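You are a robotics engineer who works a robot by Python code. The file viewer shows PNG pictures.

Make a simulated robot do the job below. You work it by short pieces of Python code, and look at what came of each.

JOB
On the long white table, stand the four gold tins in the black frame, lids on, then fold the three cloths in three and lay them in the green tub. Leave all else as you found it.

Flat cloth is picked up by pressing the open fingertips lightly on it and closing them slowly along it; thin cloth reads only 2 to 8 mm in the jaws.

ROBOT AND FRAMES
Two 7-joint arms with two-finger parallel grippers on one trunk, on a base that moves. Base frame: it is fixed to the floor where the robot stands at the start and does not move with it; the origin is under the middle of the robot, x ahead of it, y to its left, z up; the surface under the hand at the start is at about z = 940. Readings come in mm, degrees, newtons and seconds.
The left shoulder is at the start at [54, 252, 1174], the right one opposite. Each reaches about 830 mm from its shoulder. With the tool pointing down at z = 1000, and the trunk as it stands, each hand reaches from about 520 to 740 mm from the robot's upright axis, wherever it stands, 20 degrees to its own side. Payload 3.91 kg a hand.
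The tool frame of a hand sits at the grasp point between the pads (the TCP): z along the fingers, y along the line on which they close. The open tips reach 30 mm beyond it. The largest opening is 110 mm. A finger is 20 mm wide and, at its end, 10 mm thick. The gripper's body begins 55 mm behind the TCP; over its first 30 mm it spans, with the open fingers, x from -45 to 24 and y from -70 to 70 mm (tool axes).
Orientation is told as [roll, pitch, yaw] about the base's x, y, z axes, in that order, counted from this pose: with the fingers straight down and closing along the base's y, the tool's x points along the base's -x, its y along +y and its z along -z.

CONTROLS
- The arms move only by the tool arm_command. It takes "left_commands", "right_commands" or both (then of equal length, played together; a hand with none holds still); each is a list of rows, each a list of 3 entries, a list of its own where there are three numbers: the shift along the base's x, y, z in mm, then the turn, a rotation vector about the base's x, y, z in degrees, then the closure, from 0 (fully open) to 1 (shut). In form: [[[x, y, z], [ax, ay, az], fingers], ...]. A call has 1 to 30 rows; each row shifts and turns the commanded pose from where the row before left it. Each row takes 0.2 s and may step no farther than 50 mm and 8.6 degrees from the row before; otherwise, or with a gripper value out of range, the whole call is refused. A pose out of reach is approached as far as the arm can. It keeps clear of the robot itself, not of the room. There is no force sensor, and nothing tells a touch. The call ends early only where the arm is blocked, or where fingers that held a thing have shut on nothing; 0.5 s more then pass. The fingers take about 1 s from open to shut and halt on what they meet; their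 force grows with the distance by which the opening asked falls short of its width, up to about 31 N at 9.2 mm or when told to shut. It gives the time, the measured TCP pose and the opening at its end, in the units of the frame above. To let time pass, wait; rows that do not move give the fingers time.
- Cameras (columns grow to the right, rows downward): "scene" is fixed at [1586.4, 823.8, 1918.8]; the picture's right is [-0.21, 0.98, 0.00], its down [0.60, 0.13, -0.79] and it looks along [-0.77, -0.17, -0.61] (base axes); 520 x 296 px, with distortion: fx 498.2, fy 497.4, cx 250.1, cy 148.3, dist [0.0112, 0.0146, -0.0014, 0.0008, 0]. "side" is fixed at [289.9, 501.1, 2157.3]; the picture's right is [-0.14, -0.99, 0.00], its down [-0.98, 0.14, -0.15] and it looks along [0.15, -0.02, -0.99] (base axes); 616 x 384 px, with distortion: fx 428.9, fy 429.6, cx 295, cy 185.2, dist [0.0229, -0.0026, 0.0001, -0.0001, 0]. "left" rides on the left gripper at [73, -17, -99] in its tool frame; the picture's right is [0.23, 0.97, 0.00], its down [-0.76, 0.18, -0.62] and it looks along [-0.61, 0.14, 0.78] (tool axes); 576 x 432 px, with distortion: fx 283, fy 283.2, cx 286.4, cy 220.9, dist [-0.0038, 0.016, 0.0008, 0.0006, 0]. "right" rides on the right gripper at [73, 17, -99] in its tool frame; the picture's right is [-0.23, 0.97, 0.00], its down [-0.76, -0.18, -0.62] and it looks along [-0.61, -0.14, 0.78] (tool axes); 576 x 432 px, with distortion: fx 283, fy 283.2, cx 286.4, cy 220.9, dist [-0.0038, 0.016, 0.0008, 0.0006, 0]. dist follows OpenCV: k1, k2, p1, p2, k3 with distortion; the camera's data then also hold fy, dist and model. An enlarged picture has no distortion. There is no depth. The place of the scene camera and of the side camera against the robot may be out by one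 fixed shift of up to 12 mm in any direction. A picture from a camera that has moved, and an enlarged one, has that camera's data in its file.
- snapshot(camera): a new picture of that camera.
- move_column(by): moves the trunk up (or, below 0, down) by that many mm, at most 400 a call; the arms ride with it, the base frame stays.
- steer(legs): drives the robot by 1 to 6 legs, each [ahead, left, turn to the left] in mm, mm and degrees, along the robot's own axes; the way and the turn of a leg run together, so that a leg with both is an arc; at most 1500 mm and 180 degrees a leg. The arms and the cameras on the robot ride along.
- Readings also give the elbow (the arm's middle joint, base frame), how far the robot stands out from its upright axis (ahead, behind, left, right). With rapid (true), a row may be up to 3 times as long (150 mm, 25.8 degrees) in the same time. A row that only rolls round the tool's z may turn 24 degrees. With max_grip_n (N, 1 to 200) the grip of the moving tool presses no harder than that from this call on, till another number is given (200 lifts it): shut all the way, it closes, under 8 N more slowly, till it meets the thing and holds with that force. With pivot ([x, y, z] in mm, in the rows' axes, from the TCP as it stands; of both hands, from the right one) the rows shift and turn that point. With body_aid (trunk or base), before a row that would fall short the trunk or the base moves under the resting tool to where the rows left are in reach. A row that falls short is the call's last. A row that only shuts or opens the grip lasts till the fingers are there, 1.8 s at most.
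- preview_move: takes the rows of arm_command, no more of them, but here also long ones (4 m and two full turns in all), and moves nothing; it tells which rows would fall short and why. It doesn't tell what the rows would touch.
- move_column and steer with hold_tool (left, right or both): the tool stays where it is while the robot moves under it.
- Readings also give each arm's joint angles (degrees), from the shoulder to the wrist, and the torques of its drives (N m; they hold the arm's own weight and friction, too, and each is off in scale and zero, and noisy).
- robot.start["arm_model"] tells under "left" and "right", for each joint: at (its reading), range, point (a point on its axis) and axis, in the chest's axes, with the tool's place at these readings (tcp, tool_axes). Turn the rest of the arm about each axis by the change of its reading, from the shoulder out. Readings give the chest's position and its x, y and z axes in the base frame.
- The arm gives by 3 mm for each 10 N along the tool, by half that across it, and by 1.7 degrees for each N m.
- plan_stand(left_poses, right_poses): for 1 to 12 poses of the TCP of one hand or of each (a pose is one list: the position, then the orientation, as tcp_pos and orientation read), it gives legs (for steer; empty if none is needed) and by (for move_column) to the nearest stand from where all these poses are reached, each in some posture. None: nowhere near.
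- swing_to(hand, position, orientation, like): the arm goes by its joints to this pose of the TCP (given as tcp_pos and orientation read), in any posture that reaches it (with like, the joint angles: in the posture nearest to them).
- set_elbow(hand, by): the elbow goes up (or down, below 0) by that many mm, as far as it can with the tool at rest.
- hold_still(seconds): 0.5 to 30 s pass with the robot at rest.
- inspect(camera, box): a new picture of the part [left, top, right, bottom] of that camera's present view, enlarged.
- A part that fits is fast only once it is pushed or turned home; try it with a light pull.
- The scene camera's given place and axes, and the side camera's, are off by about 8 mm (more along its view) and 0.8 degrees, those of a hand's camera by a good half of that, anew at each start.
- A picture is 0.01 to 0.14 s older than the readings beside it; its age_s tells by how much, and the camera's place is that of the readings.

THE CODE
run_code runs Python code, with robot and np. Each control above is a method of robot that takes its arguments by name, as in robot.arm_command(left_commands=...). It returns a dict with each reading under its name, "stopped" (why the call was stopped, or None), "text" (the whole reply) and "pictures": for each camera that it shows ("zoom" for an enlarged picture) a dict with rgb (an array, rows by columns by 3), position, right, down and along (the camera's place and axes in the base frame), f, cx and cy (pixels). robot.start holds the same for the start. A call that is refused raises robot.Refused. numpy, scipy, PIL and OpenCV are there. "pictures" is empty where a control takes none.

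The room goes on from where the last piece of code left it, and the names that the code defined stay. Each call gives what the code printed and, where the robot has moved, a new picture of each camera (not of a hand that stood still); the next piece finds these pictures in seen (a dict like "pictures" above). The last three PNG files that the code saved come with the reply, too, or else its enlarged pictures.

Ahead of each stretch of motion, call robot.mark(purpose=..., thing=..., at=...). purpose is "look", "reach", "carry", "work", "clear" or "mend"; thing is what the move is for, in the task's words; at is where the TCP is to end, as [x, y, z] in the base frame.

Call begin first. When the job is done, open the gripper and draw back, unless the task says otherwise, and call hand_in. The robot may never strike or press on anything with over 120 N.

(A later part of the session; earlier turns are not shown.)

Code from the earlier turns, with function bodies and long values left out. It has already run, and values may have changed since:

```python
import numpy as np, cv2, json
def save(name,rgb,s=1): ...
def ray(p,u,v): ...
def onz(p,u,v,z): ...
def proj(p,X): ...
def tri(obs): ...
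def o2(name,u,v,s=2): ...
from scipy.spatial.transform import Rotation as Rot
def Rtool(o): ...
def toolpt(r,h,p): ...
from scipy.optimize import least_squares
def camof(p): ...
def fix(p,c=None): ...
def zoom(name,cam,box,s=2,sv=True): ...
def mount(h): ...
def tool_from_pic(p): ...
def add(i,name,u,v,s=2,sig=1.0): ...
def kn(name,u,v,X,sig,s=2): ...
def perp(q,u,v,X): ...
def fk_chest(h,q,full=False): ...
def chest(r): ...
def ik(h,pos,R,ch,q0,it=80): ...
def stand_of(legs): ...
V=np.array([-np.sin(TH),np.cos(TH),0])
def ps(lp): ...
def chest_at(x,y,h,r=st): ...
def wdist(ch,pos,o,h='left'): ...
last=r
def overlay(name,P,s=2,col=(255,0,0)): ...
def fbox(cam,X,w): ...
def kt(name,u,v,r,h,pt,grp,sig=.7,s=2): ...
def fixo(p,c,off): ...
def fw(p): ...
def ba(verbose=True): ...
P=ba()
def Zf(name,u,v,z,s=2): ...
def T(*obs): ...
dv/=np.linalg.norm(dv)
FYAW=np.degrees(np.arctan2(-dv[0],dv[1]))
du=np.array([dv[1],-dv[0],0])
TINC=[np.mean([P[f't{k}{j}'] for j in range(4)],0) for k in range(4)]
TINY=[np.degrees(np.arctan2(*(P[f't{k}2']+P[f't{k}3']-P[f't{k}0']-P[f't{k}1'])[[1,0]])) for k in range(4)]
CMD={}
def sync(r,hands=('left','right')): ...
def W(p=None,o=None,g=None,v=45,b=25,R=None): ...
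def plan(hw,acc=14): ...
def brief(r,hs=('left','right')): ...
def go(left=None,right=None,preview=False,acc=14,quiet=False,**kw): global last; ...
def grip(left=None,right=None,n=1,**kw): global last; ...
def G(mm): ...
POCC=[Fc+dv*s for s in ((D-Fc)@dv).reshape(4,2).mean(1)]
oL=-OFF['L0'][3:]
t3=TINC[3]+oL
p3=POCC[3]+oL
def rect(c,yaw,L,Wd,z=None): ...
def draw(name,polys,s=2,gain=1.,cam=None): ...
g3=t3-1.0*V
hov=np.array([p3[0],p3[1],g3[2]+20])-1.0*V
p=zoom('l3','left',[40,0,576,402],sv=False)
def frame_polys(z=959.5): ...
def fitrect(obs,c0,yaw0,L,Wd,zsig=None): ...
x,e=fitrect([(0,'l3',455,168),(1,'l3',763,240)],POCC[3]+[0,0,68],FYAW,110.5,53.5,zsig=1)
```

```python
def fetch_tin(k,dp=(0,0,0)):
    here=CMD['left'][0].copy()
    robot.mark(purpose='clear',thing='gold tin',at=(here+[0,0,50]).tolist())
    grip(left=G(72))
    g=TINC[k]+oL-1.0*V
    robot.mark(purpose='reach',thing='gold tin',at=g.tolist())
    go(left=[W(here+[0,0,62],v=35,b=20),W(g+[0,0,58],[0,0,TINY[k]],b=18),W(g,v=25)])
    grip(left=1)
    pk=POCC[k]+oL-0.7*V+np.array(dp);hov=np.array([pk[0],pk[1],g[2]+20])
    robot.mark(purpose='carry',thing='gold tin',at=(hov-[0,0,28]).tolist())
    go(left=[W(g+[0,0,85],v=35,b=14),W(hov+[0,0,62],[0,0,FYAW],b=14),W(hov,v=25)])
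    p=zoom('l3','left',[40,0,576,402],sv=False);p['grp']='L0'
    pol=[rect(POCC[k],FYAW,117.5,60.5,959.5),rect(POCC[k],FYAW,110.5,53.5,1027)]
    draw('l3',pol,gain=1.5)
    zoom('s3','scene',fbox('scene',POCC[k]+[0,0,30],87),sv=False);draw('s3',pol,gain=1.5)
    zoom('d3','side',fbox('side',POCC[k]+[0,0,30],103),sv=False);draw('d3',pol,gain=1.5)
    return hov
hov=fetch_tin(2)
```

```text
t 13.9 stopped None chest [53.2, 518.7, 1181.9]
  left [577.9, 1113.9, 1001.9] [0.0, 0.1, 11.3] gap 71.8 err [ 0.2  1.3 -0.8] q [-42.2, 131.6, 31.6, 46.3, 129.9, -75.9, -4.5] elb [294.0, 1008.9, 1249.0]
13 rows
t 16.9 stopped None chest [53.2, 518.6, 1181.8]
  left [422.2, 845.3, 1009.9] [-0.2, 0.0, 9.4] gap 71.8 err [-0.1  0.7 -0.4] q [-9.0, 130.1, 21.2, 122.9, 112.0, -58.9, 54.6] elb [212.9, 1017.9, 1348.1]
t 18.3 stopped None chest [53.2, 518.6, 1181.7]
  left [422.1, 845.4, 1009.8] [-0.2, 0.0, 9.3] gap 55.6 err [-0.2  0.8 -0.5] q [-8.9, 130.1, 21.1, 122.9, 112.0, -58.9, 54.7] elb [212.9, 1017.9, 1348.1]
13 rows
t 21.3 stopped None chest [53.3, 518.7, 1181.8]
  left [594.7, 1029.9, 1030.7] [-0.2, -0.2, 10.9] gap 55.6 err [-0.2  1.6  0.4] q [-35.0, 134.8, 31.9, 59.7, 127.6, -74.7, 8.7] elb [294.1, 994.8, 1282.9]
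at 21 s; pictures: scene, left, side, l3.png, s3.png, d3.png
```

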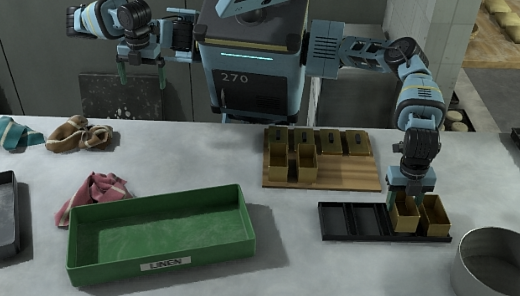

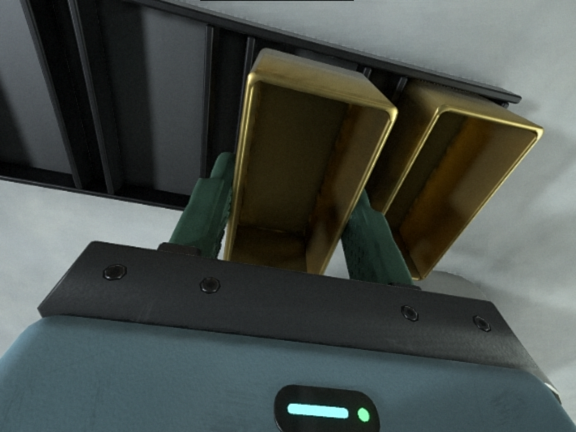

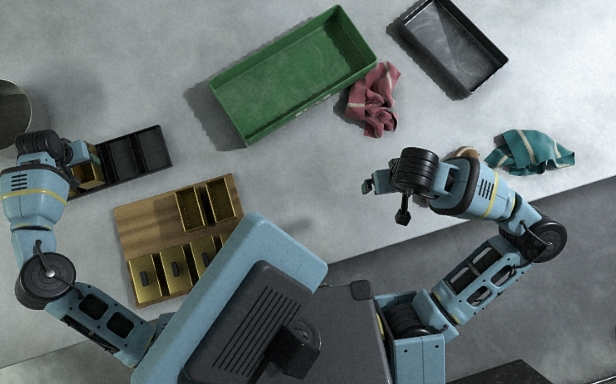

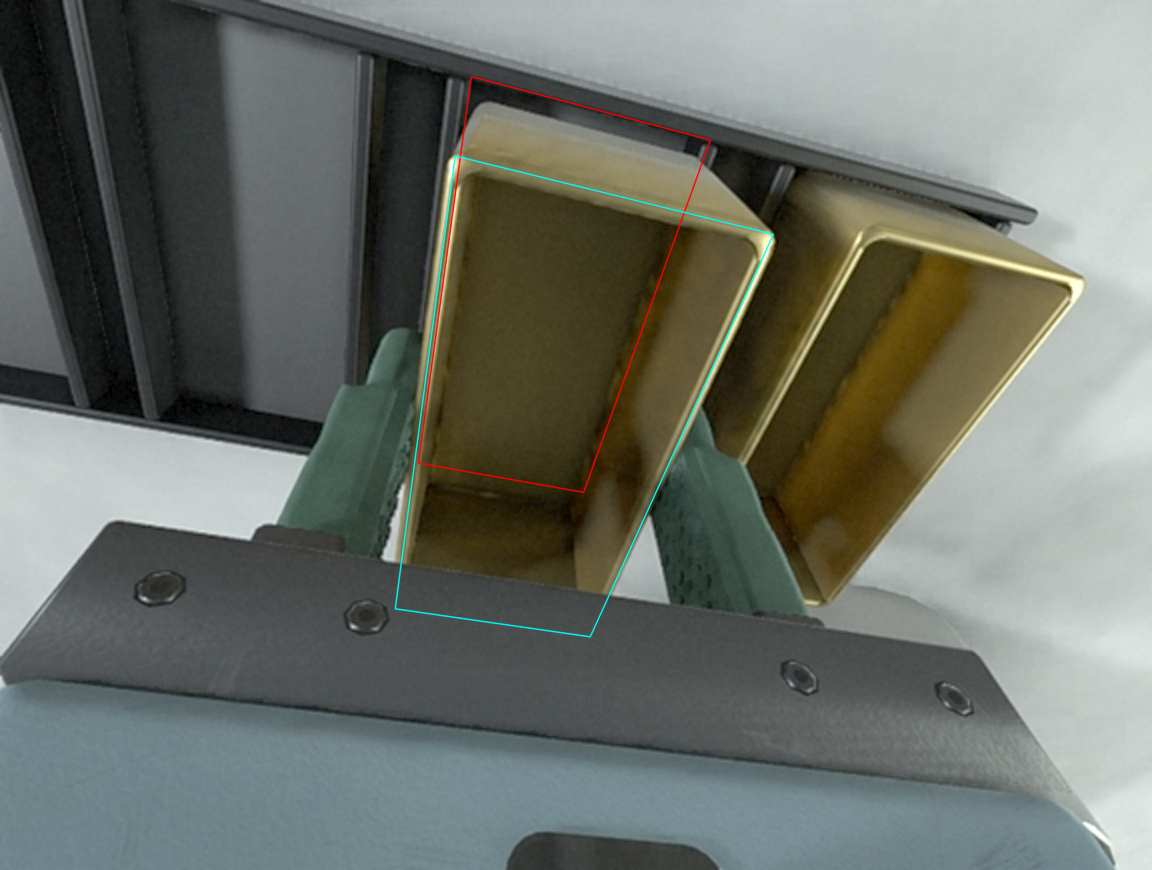

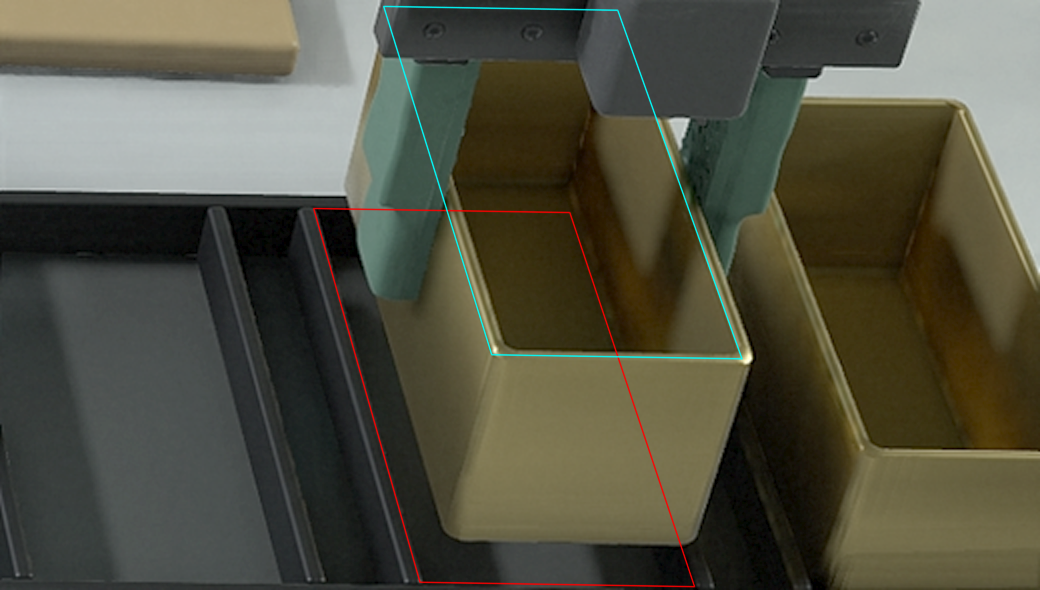

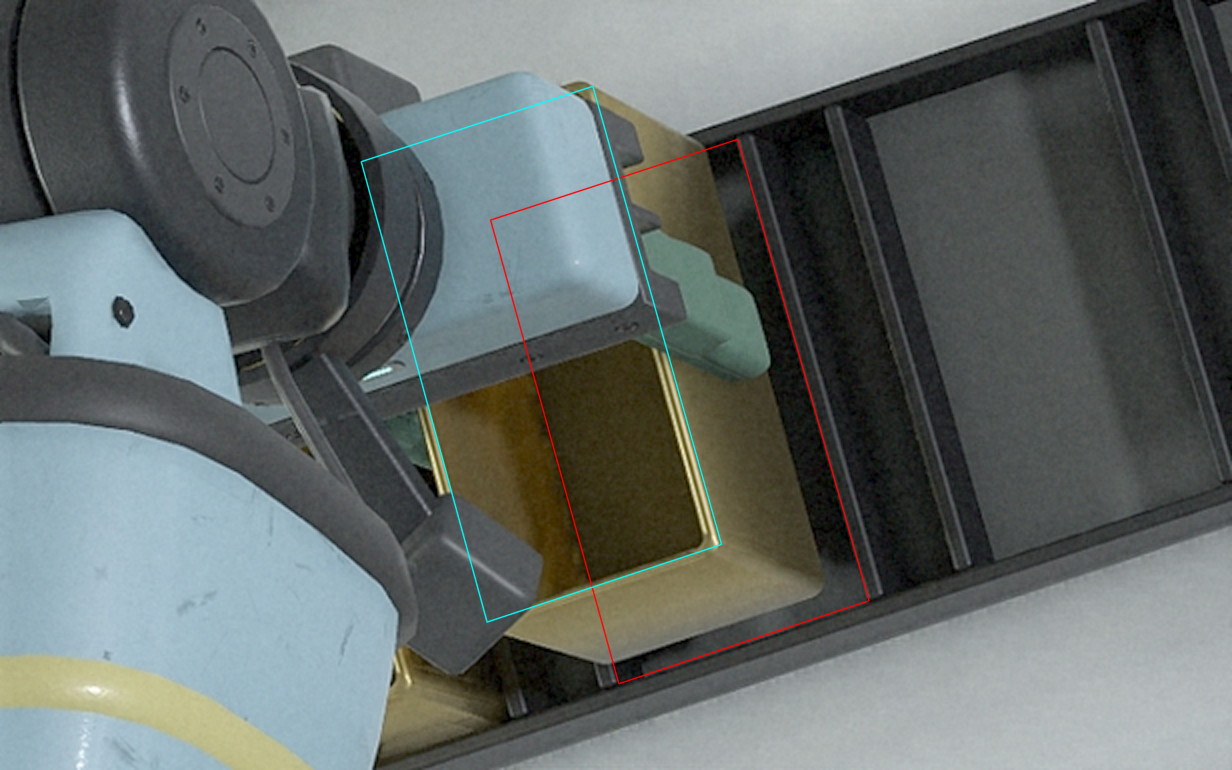

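```python
def set_tin(hov,du_=0,dv_=0):
    e=hov-[0,0,28]+du*du_+dv*dv_
    robot.mark(purpose='carry',thing='gold tin',at=e.tolist())
    go(left=[W(e+[0,0,20],v=9,b=3),W(e,v=10)])
set_tin(hov,0,-0.9)
assert abs(last['left_tcp_pos'][2]-1002.5)<2
hov=fetch_tin(1,dp=-0.7*dv)
```

```text
3 rows
t 22.2 stopped None chest [53.3, 518.7, 1181.8]
  left [594.3, 1027.8, 1002.6] [-0.2, -0.1, 10.9] gap 55.6 err [-0.8  0.3  0.3] q [-37.7, 134.5, 32.0, 60.7, 127.1, -71.5, 9.4] elb [297.2, 997.2, 1271.8]
t 22.8 stopped None chest [53.2, 518.6, 1181.8]
  left [594.3, 1027.8, 1002.5] [-0.2, -0.2, 11.4] gap 71.8 err [-0.8  0.3  0.2] q [-37.7, 134.5, 31.9, 60.7, 127.2, -71.5, 9.8] elb [297.2, 997.2, 1271.8]
13 rows
t 25.9 stopped None chest [53.2, 518.7, 1181.6]
  left [435.5, 759.7, 1009.4] [-0.2, 0.0, 9.4] gap 71.8 err [-0.5  0.5 -0.8] q [-23.6, 136.4, 41.1, 121.7, 109.8, -62.3, 69.3] elb [272.1, 985.9, 1331.9]
t 28.2 stopped None chest [53.2, 518.6, 1181.6]
  left [435.4, 759.8, 1009.3] [-0.1, 0.0, 9.4] gap 2.8 err [-0.6  0.6 -0.9] q [-23.6, 136.4, 41.0, 121.7, 109.8, -62.3, 69.3] elb [272.0, 986.0, 1332.8]
13 rows
t 31.3 stopped None chest [53.3, 518.7, 1181.6]
  left [610.7, 944.3, 1029.6] [-0.2, -0.2, 11.4] gap 2.8 err [-1.1  1.  -0.6] q [-38.2, 137.6, 43.0, 66.7, 120.6, -75.7, 22.9] elb [309.0, 980.0, 1280.1]
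at 31 s; pictures: scene, left, side, l3.png, s3.png, d3.png
```

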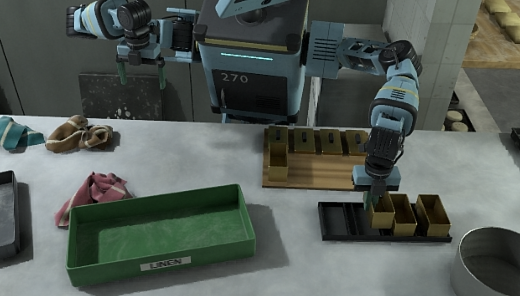

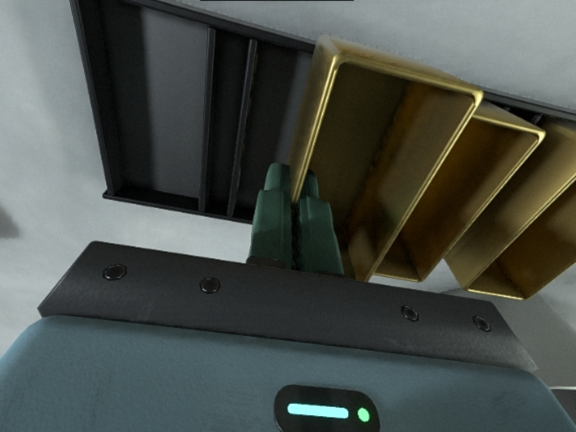

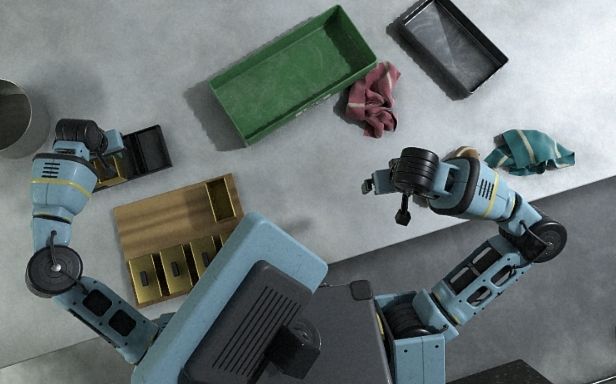

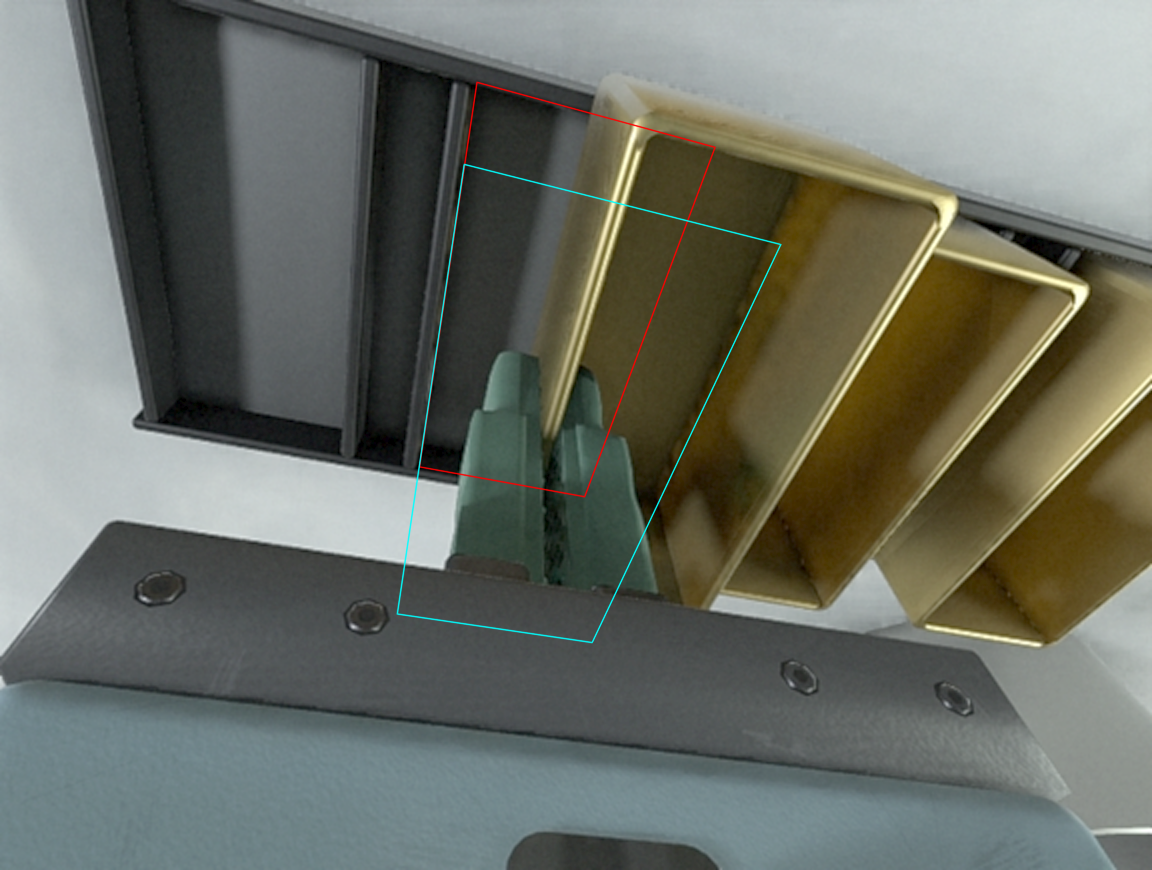

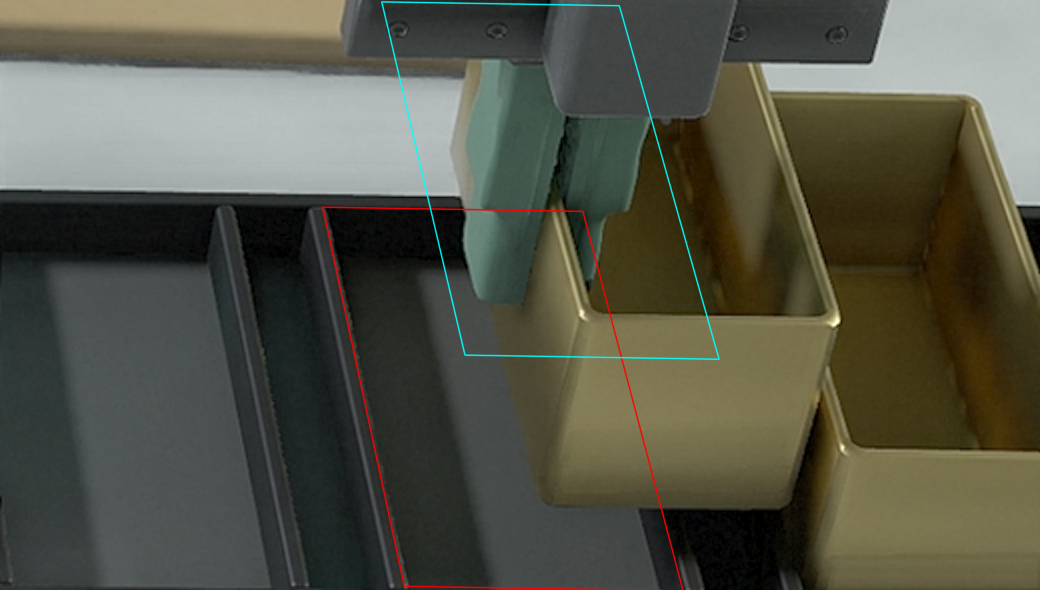

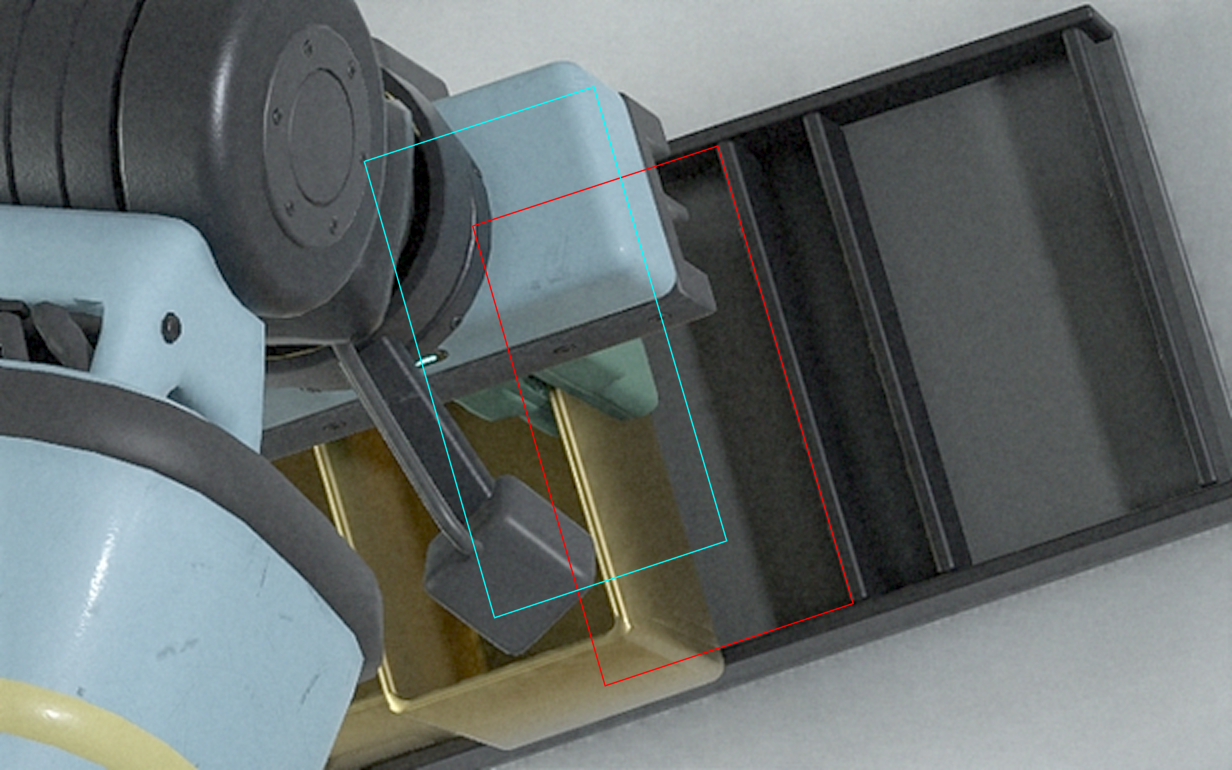

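```python
def box_pts(x,L,Wd,H):
    R=Rot.from_euler('xyz',[x[4],x[5],x[3]],degrees=True).as_matrix()
    top=np.array([[-L/2,-Wd/2,0],[-L/2,Wd/2,0],[L/2,Wd/2,0],[L/2,-Wd/2,0]])
    return np.vstack([top,top-[0,0,H]])@R.T+x[:3]
def fitbox(obs,c0,yaw0,L,Wd,H,tsig=3):
    def res(x):
        C=box_pts(x,L,Wd,H);r=[]
        for j,name,u,v in obs:
            p,u,v=o2(name,u,v);r+=list(perp(fw(p),u,v,C[j]))
        return r+[x[4]/tsig,x[5]/tsig]
    s=least_squares(res,np.r_[c0,yaw0,0,0]);return s.x,np.round(s.fun,1)
x,e=fitbox([(3,'s3',585,318),(2,'s3',834,322),(0,'d3',622,628),(1,'d3',395,706),(0,'l3',640,122),(1,'l3',950,207),(7,'s3',547,503),(6,'s3',790,507)],POCC[1]+[0,0,68],FYAW,110.5,53.5,57)
print(x,e,'du,dv',(x[:3]-POCC[1])@du,(x[:3]-POCC[1])@dv)
B=box_pts(x,110.5,53.5,57);print('bottom',(B[4:].mean(0)-POCC[1])@du,(B[4:].mean(0)-POCC[1])@dv,B[4:,2])
draw('s3',[B[:4],B[4:]],gain=1.5);draw('d3',[B[:4],B[4:]],gain=1.5)
zoom('sd_tins2','side',[105,168,265,312],sv=False);draw('sd_tins2',[rect(TINC[0],TINY[0],110.5,53.5),np.array([P[f'b{k}'] for k in range(4)])])
```

```text
[ 593.5  967.5 1026.5   11.9    0.3   -0.7] [-0.   0.   0.6 -0.6  1.5 -0.5  0.3 -0.1  1.   0.5  1.3  0.2 -0.7  0.8
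 -0.2  0.1  0.1 -0.2] du,dv -11.58875743996524 26.768577983838444
bottom -10.865405728441356 27.033384554437085 [968.7 968.9 970.3 970.1]
at 31 s; pictures: s3.png, d3.png, sd_tins2.png
```

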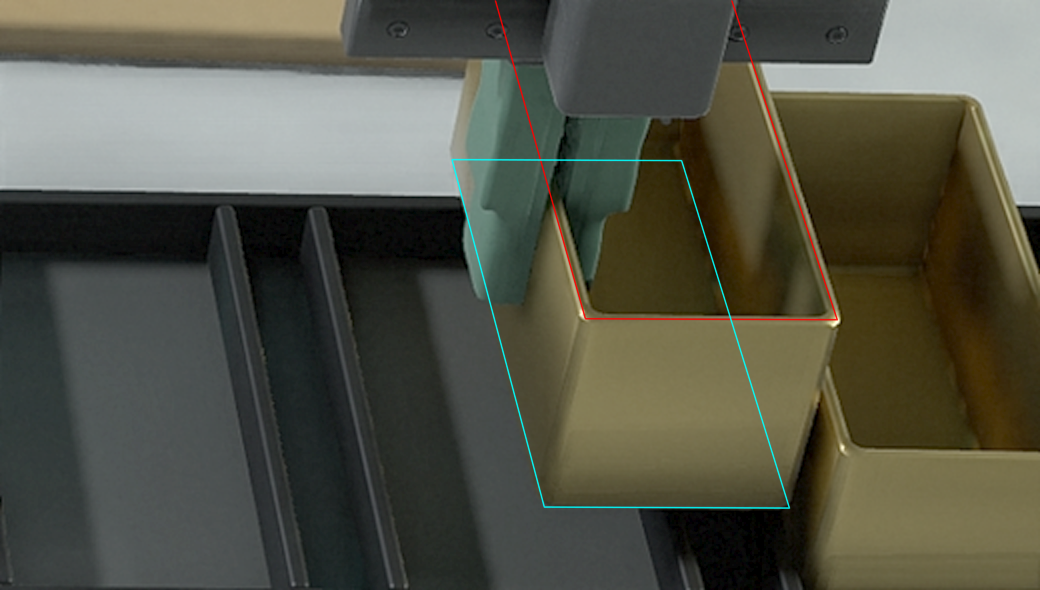

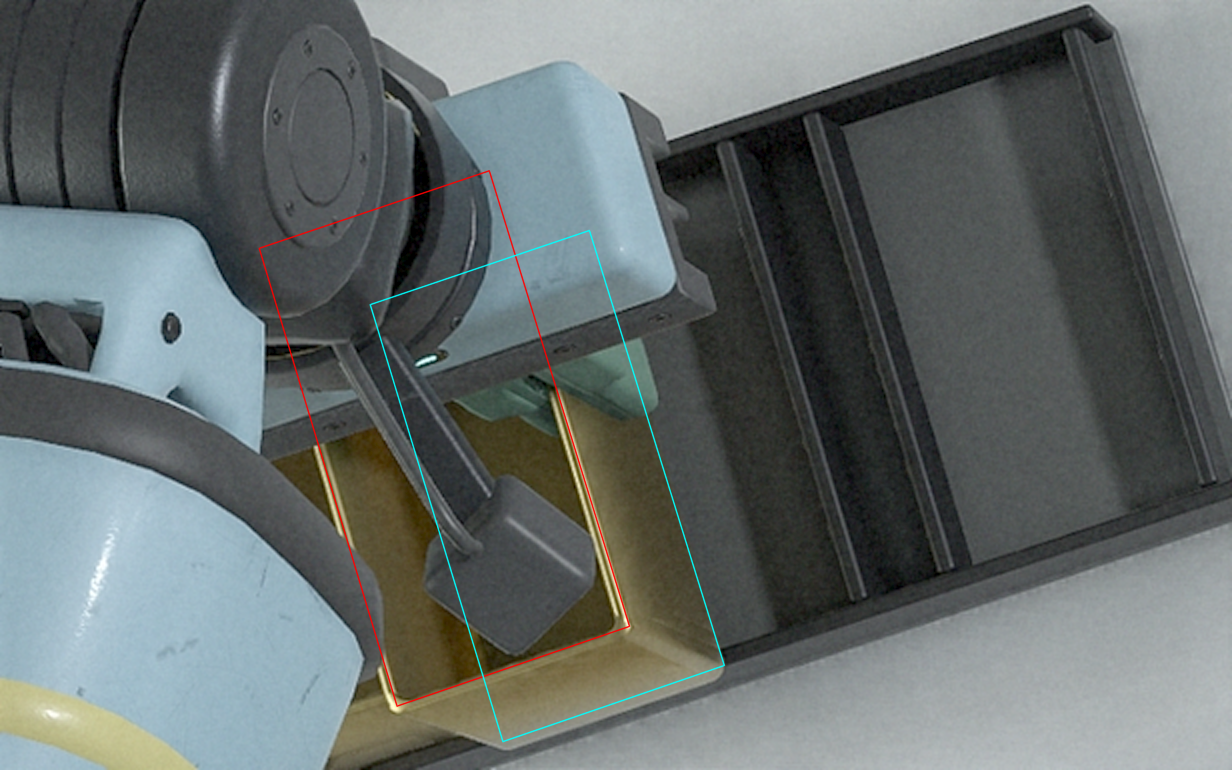

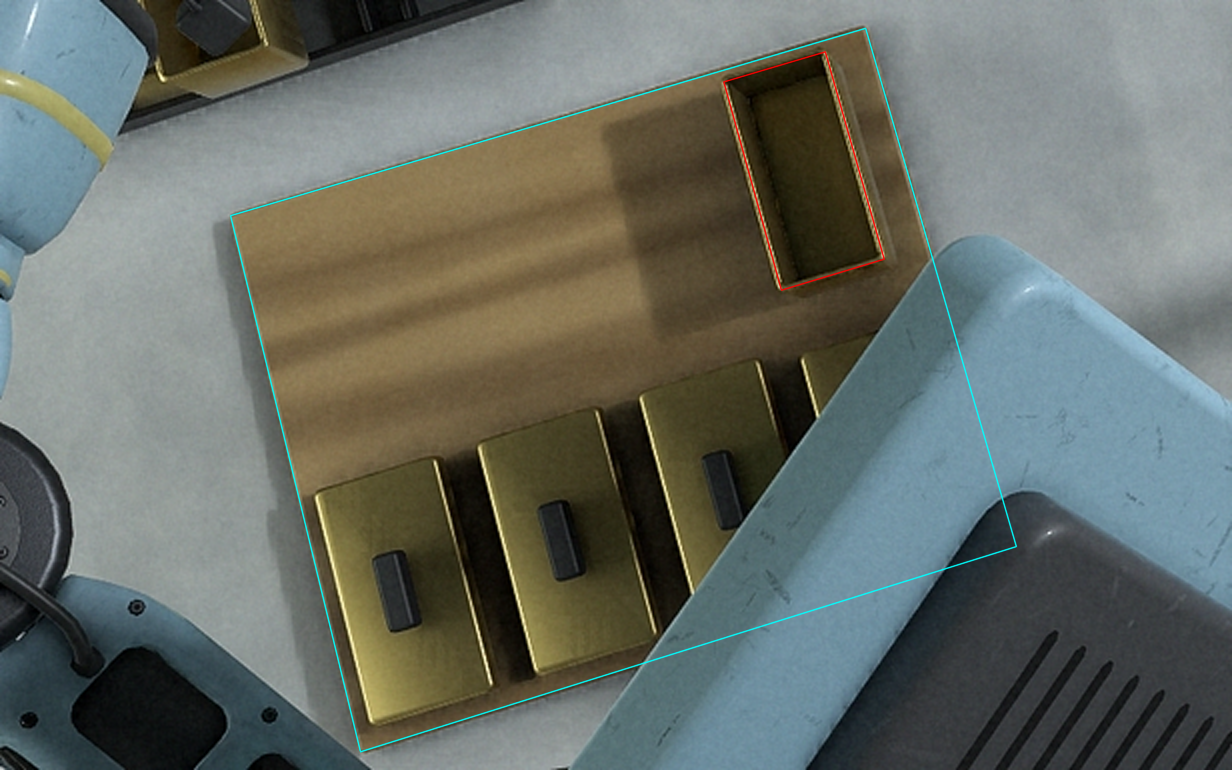

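```python
hov=CMD['left'][0]+11.2*du-26.9*dv
robot.mark(purpose='mend',thing='gold tin',at=hov.tolist())
go(left=[W(hov-[0,0,3],[0,0.3,FYAW-0.4],v=15)])
def look_pocket(k,z=1027):
    pol=[rect(POCC[k],FYAW,117.5,60.5,959.5),rect(POCC[k],FYAW,110.5,53.5,z)]
    p=zoom('l3','left',[40,0,576,402],sv=False);p['grp']='L0';draw('l3',pol,gain=1.5)
    zoom('s3','scene',fbox('scene',POCC[k]+[0,0,30],87),sv=False);draw('s3',pol,gain=1.5)
    zoom('d3','side',fbox('side',POCC[k]+[0,0,30],103),sv=False);draw('d3',pol,gain=1.5)
look_pocket(1,1023.5)
```

```text
3 rows
t 32.2 stopped None chest [53.4, 518.6, 1181.6]
  left [628.2, 919.4, 1026.3] [0.2, 0.4, 10.9] gap 2.8 err [ 0.2  0.3 -0.9] q [-41.0, 142.2, 44.3, 62.4, 122.2, -76.4, 23.1] elb [329.1, 958.0, 1275.0]
at 32 s; pictures: scene, left, side, l3.png, s3.png, d3.png
```

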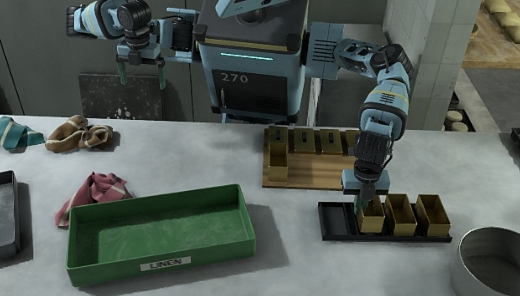

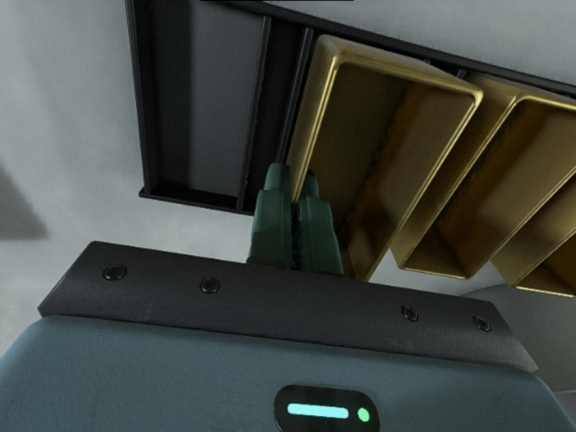

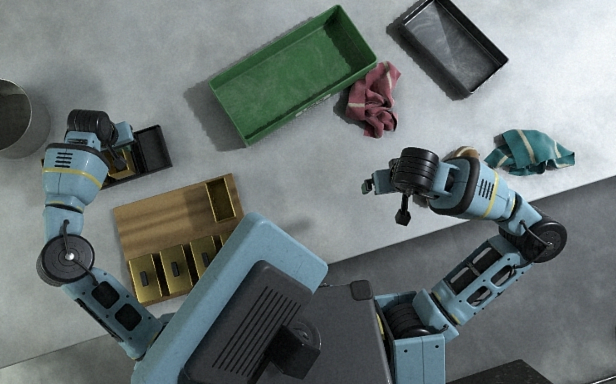

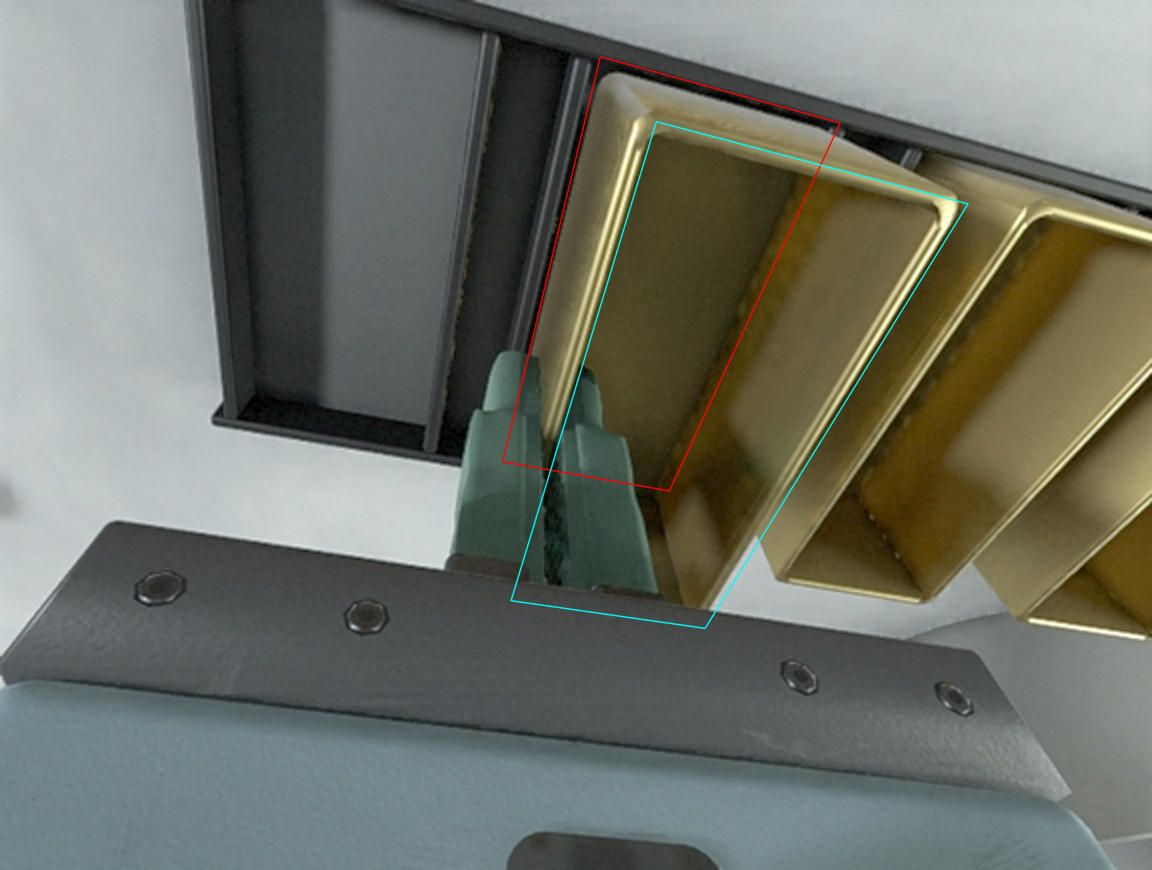

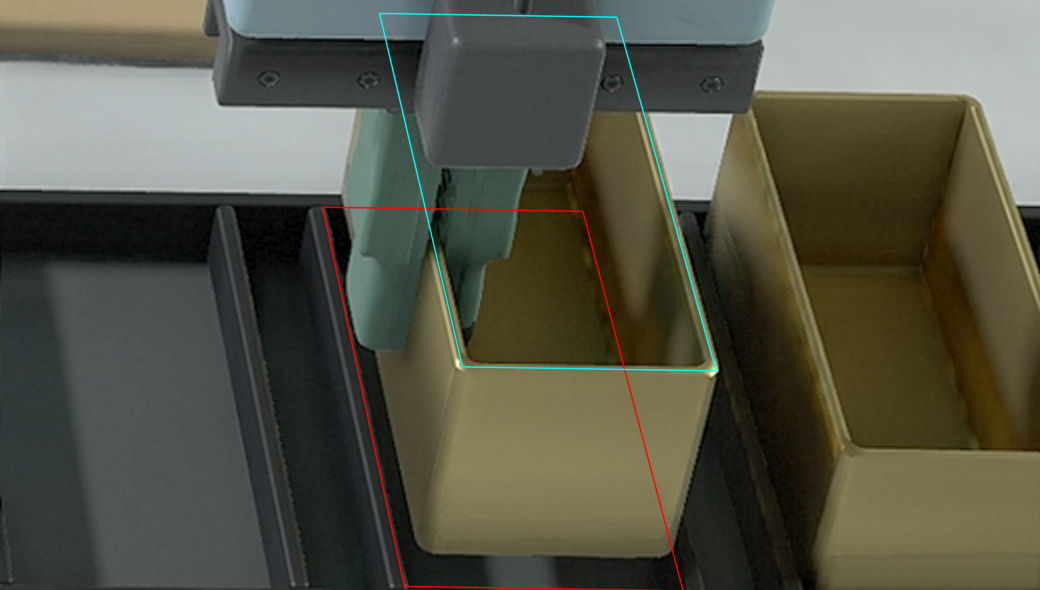

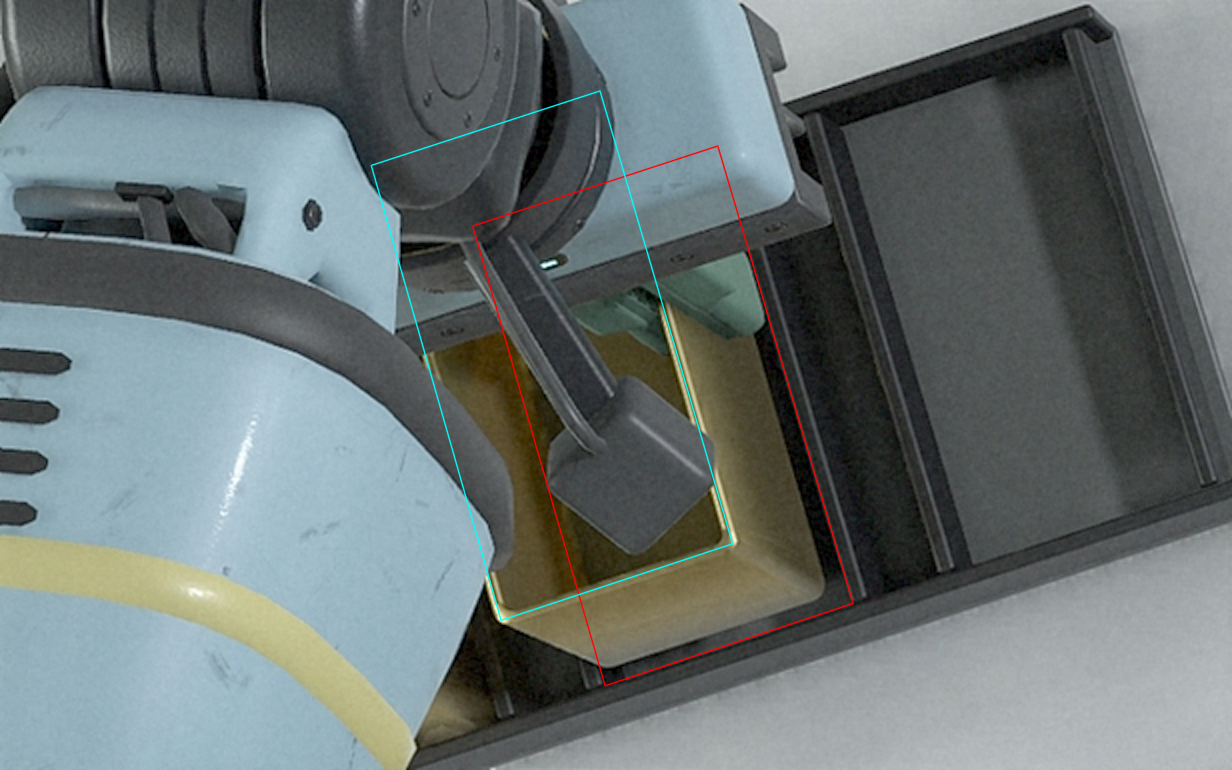

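```python
e=CMD['left'][0]-[0,0,24.5]
robot.mark(purpose='carry',thing='gold tin',at=e.tolist())
go(left=[W(e,v=9)])
assert abs(last['left_tcp_pos'][2]-1002.3)<2
robot.mark(purpose='clear',thing='gold tin',at=(e+[0,0,70]).tolist())
grip(left=G(20))
g=TINC[0]+oL-1.0*V;pk=POCC[0]+oL-1.2*V
go(left=[W(e+[0,0,75]),W(g+[0,0,70],[0,0,TINY[0]]),W(g),W(g+[0,0,60]),W([pk[0],pk[1],g[2]+80],[0,0,FYAW]),W([pk[0],pk[1],g[2]-8])],preview=True)
```

```text
3 rows
t 33.2 stopped None chest [53.3, 518.7, 1181.6]
  left [627.7, 920.5, 1002.3] [0.2, 0.3, 10.9] gap 2.8 err [-0.3  1.4 -0.4] q [-43.2, 141.8, 44.0, 63.1, 121.6, -73.7, 23.4] elb [331.1, 960.0, 1264.9]
t 33.8 stopped None chest [53.3, 518.6, 1181.6]
  left [627.9, 919.3, 1002.2] [0.2, 0.3, 10.9] gap 19.6 err [-0.1  0.2 -0.5] q [-43.2, 141.9, 44.1, 63.1, 121.7, -73.7, 23.5] elb [332.0, 959.1, 1265.0]
22 rows: every row is in reach
at 34 s; pictures: scene, left, side
```

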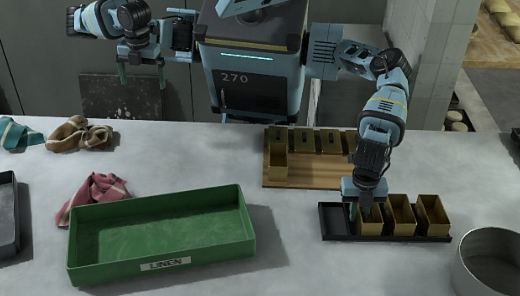

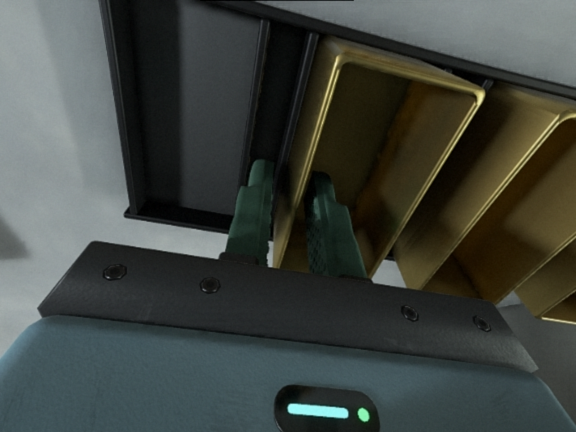

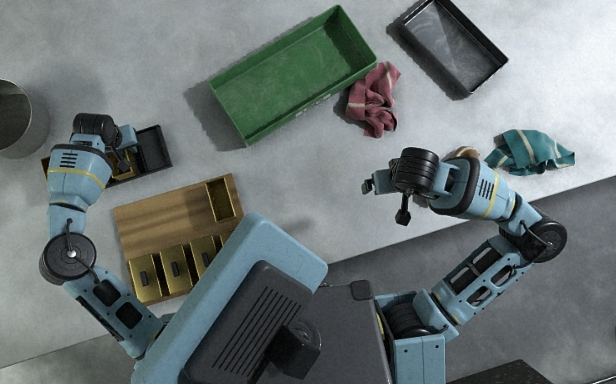

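```python
robot.mark(purpose='reach',thing='gold tin',at=g.tolist())
go(left=[W(e+[0,0,50],v=30,b=10),W(e+[0,0,85]-15*du,v=35,b=15),W(g+[0,0,85],[0,0,TINY[0]],G(78),b=20),W(g+[0,0,55],v=20)])
p=zoom('l2','left',[90,0,490,300],sv=False);p['grp']='L0'
draw('l2',[rect(TINC[0],TINY[0],110.5,53.5)])
```

```text
13 rows
t 36.8 stopped None chest [53.2, 518.5, 1182.0]
  left [448.5, 675.3, 1064.2] [-0.1, -0.2, 9.1] gap 78.4 err [-1.   1.  -0.7] q [-34.5, 143.2, 65.2, 114.7, 111.9, -76.2, 78.7] elb [316.9, 948.0, 1316.0]
at 37 s; pictures: scene, left, side, l2.png
```

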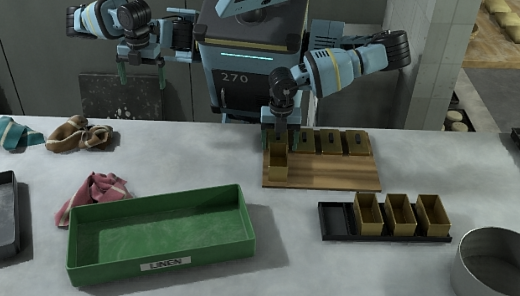

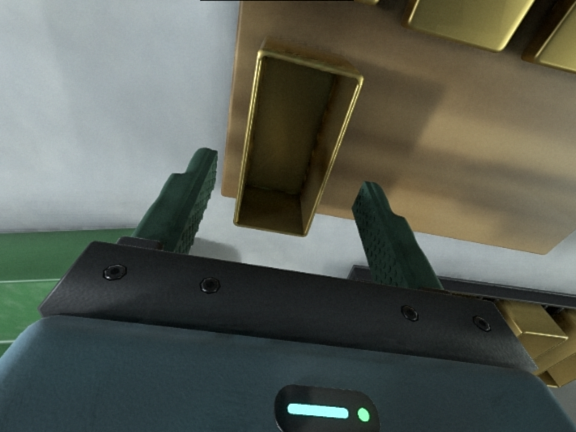

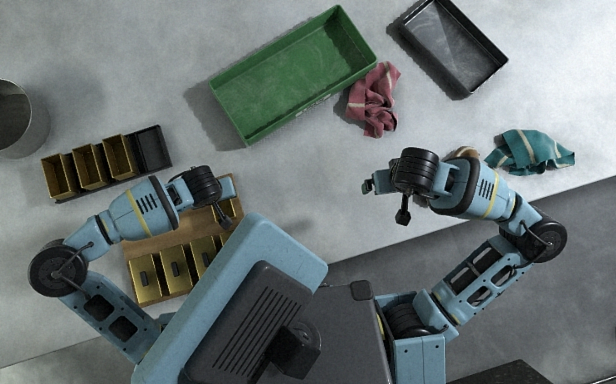

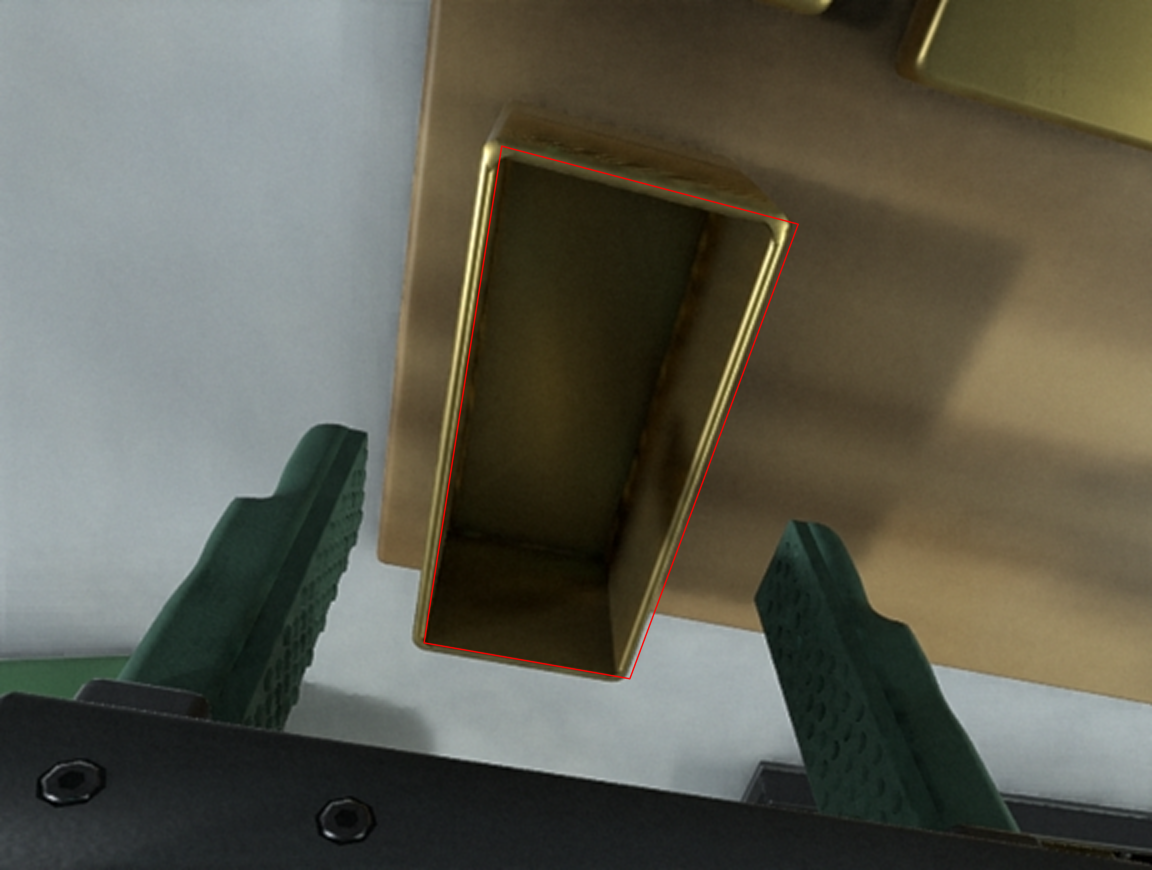

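```python
robot.mark(purpose='reach',thing='gold tin',at=g.tolist())
go(left=[W(g-1.0*V,v=22)])
grip(left=1)
assert 53<last['left_finger_gap']<58
hov=np.array([pk[0],pk[1],g[2]+20])-0.5*dv
robot.mark(purpose='carry',thing='gold tin',at=(hov-[0,0,28]).tolist())
go(left=[W(g+[0,0,55],v=30,b=15),W(hov+[0,0,35],[0,0,FYAW],b=15,v=40),W(hov,v=14)])
look_pocket(0,1026.5)
```

```text
4 rows
t 38.1 stopped None chest [52.8, 518.5, 1182.7]
  left [448.5, 673.8, 1009.5] [-0.1, -0.2, 9.1] gap 78.4 err [-1.2  0.5 -0.4] q [-42.6, 143.0, 65.0, 116.3, 103.6, -73.1, 82.1] elb [332.9, 949.0, 1281.0]
t 39.7 stopped None chest [52.9, 518.6, 1182.7]
  left [448.7, 673.9, 1009.5] [-0.2, -0.2, 9.1] gap 55.6 err [-1.   0.6 -0.4] q [-42.5, 143.0, 65.0, 116.3, 103.6, -73.0, 82.1] elb [332.9, 949.0, 1281.0]
13 rows
t 42.7 stopped None chest [53.2, 518.8, 1182.3]
  left [628.1, 858.5, 1029.3] [0.0, 0.0, 11.3] gap 55.6 err [-0.6  0.5 -0.6] q [-49.0, 141.1, 64.4, 67.6, 108.5, -82.9, 35.7] elb [338.1, 959.1, 1248.0]
at 43 s; pictures: scene, left, side, l3.png, s3.png, d3.png
```

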